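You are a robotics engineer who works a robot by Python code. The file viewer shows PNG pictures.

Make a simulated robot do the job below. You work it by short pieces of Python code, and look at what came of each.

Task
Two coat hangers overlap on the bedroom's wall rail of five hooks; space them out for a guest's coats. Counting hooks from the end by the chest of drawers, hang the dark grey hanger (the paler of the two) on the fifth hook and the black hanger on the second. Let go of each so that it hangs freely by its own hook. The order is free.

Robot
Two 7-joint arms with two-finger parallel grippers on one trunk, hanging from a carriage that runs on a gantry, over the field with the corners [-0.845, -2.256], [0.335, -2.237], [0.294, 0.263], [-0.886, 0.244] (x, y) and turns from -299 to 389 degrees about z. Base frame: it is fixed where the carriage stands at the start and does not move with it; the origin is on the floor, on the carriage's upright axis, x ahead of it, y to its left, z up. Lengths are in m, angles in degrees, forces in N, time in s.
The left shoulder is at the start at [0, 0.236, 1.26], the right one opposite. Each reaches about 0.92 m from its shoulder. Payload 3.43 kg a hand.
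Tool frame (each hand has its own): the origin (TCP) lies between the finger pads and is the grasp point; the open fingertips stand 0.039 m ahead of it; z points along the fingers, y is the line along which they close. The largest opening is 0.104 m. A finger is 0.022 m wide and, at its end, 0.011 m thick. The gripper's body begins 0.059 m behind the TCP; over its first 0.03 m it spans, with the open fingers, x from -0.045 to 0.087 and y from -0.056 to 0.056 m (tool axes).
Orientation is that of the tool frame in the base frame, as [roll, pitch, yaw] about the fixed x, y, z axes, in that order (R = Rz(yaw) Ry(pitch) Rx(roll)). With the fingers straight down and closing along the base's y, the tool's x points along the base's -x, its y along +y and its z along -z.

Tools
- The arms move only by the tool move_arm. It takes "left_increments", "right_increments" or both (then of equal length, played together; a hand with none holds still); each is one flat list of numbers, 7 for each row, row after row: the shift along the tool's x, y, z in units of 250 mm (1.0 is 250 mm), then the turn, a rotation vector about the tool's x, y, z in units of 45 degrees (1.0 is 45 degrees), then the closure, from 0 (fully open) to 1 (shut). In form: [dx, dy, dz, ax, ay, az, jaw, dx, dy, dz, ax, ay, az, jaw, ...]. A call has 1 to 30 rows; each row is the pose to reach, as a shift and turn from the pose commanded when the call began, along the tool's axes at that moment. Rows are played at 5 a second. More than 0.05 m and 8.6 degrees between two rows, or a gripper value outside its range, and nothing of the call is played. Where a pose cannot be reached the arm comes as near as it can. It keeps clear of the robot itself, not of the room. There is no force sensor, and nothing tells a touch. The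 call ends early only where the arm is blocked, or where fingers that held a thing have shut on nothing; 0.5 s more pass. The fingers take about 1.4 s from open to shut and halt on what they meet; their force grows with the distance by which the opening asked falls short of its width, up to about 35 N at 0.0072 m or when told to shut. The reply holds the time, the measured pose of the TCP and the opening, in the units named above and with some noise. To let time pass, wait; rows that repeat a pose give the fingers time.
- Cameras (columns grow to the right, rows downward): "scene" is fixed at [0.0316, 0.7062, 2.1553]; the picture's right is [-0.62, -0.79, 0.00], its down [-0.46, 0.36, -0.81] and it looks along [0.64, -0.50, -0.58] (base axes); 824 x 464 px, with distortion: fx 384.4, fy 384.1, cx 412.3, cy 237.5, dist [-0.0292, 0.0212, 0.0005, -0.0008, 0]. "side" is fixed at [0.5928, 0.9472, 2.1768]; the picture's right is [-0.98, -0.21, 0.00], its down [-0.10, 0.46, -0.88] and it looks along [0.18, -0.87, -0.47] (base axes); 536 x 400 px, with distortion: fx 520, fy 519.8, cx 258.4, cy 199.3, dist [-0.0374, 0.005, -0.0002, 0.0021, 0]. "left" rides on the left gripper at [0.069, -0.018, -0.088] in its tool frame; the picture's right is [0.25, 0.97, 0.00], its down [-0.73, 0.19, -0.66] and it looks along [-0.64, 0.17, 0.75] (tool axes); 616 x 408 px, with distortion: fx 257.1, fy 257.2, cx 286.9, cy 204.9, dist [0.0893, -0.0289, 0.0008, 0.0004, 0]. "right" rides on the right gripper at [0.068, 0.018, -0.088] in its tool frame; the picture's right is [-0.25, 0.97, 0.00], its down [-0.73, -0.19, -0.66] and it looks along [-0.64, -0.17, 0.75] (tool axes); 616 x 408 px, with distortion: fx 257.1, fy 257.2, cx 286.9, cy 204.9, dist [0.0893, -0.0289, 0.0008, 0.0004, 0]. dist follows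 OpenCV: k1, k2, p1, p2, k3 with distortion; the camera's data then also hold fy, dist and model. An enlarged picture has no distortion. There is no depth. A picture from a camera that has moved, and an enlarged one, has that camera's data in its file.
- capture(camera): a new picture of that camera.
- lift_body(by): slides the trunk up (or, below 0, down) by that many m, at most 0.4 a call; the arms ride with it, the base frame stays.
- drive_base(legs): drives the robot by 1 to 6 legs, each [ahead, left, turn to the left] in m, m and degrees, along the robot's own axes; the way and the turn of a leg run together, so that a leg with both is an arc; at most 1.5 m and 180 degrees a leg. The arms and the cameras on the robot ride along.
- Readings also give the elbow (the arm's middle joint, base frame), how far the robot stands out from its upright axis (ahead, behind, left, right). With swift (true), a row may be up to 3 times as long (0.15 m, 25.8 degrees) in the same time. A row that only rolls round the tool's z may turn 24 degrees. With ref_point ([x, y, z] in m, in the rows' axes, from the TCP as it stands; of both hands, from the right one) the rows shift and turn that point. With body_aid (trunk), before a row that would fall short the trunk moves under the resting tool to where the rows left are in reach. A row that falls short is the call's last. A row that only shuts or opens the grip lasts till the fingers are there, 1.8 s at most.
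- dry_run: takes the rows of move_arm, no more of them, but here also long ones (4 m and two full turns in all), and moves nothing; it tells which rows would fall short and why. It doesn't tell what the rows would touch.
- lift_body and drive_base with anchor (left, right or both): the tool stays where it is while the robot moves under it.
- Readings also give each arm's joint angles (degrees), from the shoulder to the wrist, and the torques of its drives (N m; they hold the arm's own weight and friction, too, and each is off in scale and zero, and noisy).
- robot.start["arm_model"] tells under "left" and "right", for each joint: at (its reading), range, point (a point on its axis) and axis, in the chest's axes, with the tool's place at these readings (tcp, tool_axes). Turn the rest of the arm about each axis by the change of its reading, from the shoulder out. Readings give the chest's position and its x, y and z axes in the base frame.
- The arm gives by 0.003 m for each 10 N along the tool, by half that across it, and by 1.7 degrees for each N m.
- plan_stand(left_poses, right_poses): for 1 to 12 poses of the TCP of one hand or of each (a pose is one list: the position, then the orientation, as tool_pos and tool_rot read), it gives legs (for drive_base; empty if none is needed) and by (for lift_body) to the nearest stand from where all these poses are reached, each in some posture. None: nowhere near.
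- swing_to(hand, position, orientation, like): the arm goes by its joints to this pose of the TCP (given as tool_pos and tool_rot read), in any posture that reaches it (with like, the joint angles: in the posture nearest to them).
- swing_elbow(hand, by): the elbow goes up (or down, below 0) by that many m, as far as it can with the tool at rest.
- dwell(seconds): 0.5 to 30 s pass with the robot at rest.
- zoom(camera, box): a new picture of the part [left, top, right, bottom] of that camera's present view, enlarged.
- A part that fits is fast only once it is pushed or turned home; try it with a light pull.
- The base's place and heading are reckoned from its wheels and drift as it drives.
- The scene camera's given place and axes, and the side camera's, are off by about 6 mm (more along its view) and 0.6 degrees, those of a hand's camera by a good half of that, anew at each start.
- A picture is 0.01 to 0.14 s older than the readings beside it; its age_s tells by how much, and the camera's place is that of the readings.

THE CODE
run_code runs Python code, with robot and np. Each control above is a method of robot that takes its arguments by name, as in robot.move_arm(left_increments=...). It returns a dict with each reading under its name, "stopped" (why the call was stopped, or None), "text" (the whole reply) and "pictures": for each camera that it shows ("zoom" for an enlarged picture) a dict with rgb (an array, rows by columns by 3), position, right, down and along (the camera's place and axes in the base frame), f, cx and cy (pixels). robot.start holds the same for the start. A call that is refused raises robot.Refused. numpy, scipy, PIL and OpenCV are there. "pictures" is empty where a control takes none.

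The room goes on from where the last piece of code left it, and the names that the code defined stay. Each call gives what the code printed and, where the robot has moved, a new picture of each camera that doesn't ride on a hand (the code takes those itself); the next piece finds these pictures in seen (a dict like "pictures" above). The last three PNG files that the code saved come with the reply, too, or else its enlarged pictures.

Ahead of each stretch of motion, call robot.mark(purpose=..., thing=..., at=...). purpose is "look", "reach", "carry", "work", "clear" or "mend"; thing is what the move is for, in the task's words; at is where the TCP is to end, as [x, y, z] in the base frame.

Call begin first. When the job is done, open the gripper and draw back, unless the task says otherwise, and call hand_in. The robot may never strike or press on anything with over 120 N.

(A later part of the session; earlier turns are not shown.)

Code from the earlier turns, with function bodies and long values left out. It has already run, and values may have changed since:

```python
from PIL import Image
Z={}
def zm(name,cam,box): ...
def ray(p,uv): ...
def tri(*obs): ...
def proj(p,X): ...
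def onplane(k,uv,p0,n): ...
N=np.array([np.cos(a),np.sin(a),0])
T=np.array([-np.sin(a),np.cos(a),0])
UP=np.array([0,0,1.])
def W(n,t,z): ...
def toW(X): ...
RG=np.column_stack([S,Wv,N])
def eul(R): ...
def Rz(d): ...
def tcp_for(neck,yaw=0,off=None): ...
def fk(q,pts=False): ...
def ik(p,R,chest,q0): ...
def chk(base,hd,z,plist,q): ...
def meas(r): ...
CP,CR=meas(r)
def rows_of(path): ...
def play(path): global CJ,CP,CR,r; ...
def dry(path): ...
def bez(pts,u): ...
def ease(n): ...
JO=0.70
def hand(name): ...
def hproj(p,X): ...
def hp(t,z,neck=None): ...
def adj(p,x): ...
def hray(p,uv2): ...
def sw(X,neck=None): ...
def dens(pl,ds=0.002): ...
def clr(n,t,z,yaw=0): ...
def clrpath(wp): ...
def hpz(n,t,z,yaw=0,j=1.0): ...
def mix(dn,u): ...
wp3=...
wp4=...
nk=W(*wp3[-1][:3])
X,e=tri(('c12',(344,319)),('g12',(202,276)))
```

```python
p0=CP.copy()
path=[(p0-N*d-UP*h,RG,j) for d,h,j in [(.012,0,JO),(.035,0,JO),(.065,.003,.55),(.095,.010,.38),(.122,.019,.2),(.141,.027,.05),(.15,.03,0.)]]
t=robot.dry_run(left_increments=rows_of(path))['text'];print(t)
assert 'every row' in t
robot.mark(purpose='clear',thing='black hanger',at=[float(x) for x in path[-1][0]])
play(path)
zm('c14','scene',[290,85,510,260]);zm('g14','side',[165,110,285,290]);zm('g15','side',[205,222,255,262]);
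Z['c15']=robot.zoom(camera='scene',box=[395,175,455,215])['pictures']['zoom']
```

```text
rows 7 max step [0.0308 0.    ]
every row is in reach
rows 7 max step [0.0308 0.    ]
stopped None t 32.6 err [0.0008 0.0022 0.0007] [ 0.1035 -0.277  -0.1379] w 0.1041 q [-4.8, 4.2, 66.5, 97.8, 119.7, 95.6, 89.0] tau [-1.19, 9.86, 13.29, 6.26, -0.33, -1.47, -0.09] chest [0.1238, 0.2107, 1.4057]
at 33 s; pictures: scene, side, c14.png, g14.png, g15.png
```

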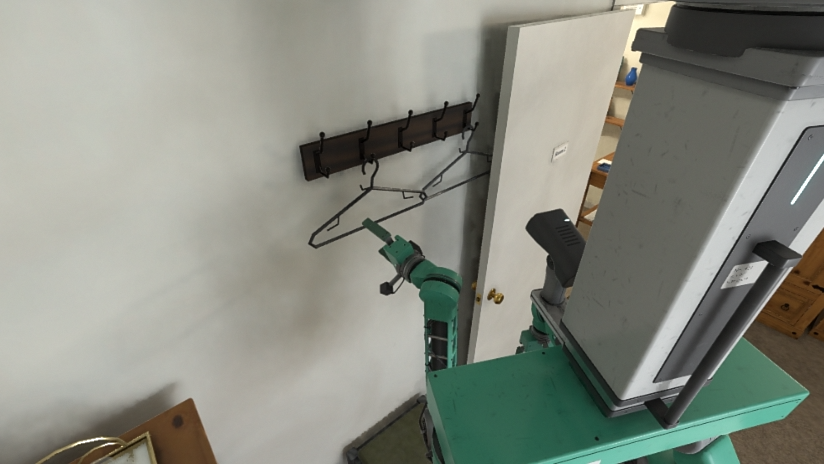

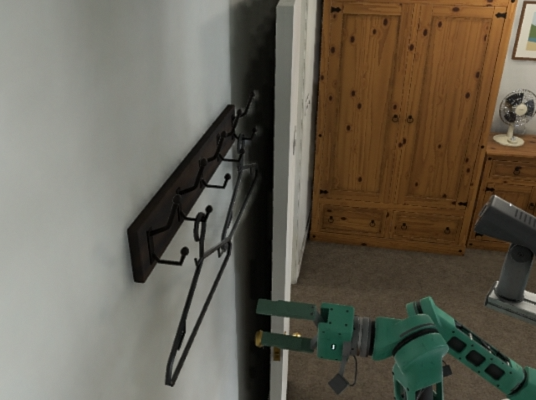

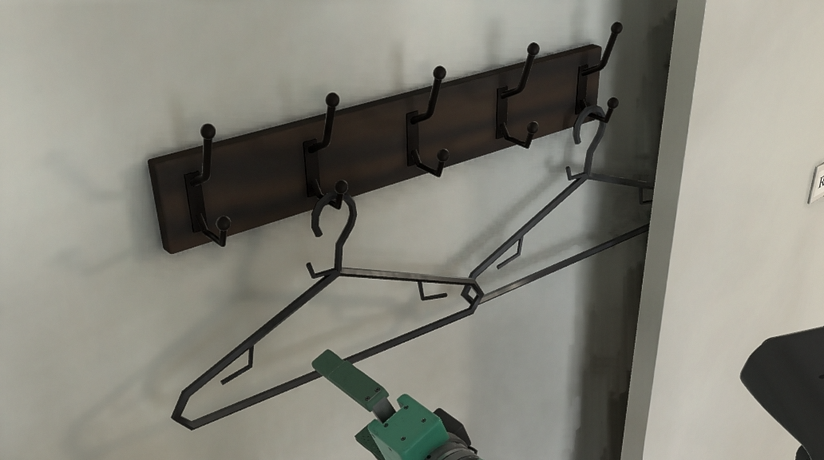

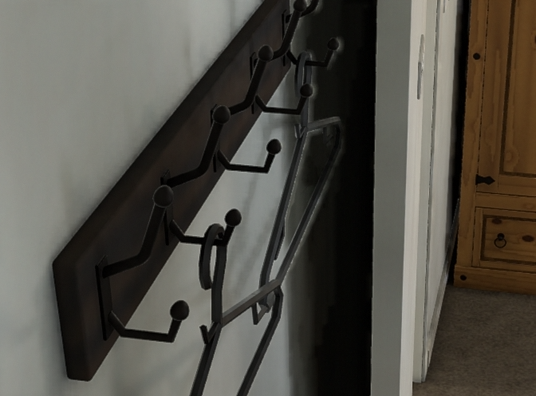

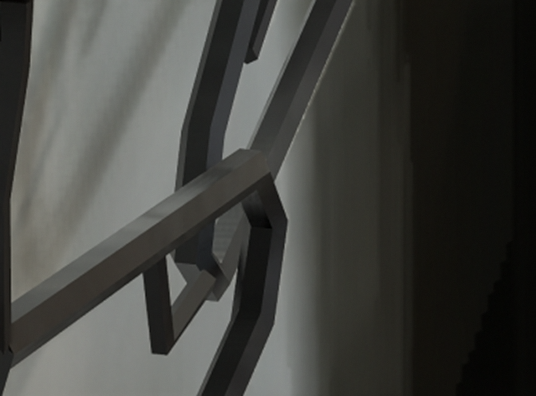

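```python
print('black end',toW(onplane('g15',(266,225),W(0,-.018,0),T)),'grey end',toW(onplane('g15',(213,290),W(0,-.0177,0),T)),toW(onplane('g15',(202,127),W(0,-.012,0),T)))
a=Z['l']['rgb'].astype(float);b=robot.zoom(camera='side',box=[220,0,360,140])['pictures']['zoom']['rgb'].astype(float)
print('door edge px',np.argmax(np.diff(a[150:200,200:250].mean((0,2)))),np.argmax(np.diff(b[150:200,200:250].mean((0,2)))))
Image.fromarray(Z['c15']['rgb']).save('c15.png');hand('h15');zm('c16','scene',[445,110,500,160]);
```

```text
black end [ 0.8589 -0.018   1.54  ] grey end [ 0.8719 -0.0177  1.5209] [ 0.8715 -0.012   1.5684]
door edge px 26 26
at 33 s; pictures: c15.png, h15.png, c16.png
```

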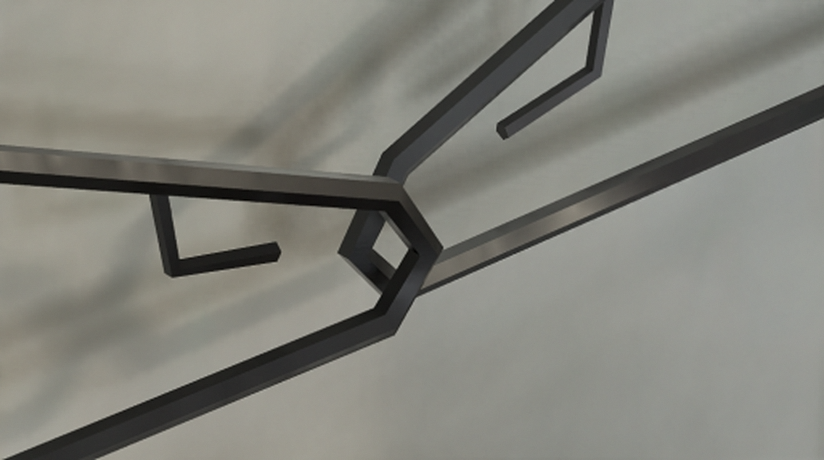

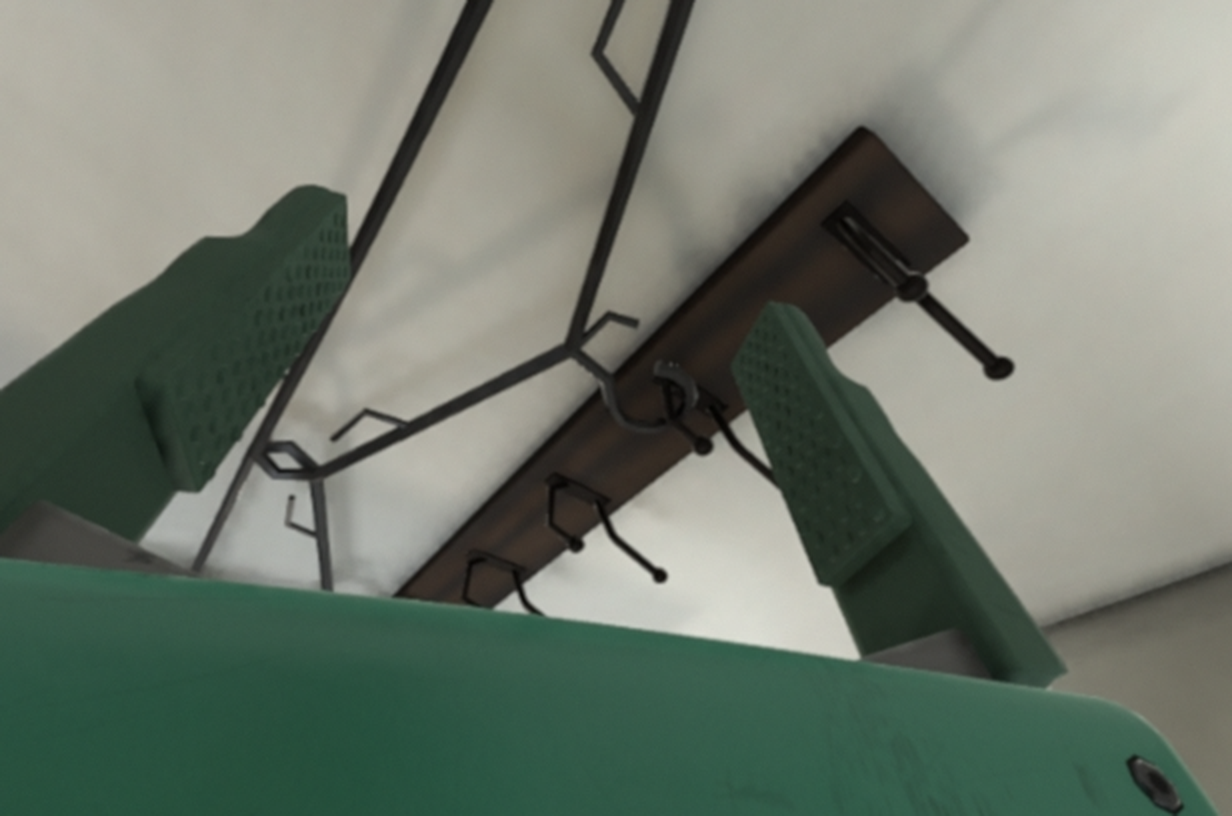

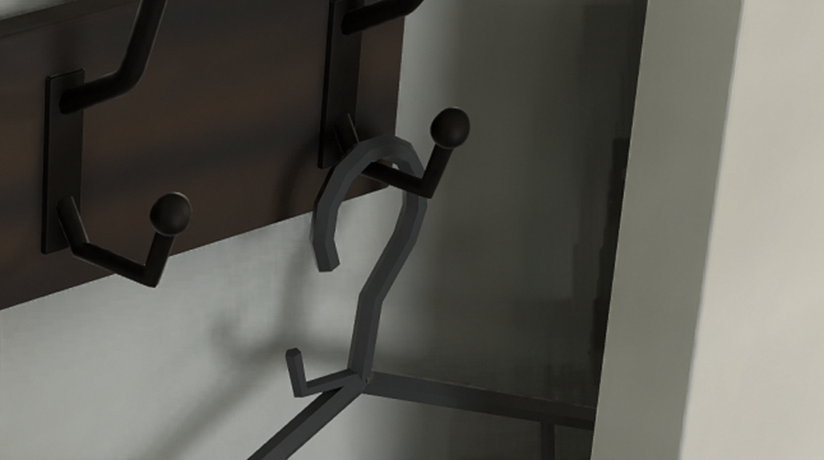

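Request:
hand_in()

```text
Handed in.
```

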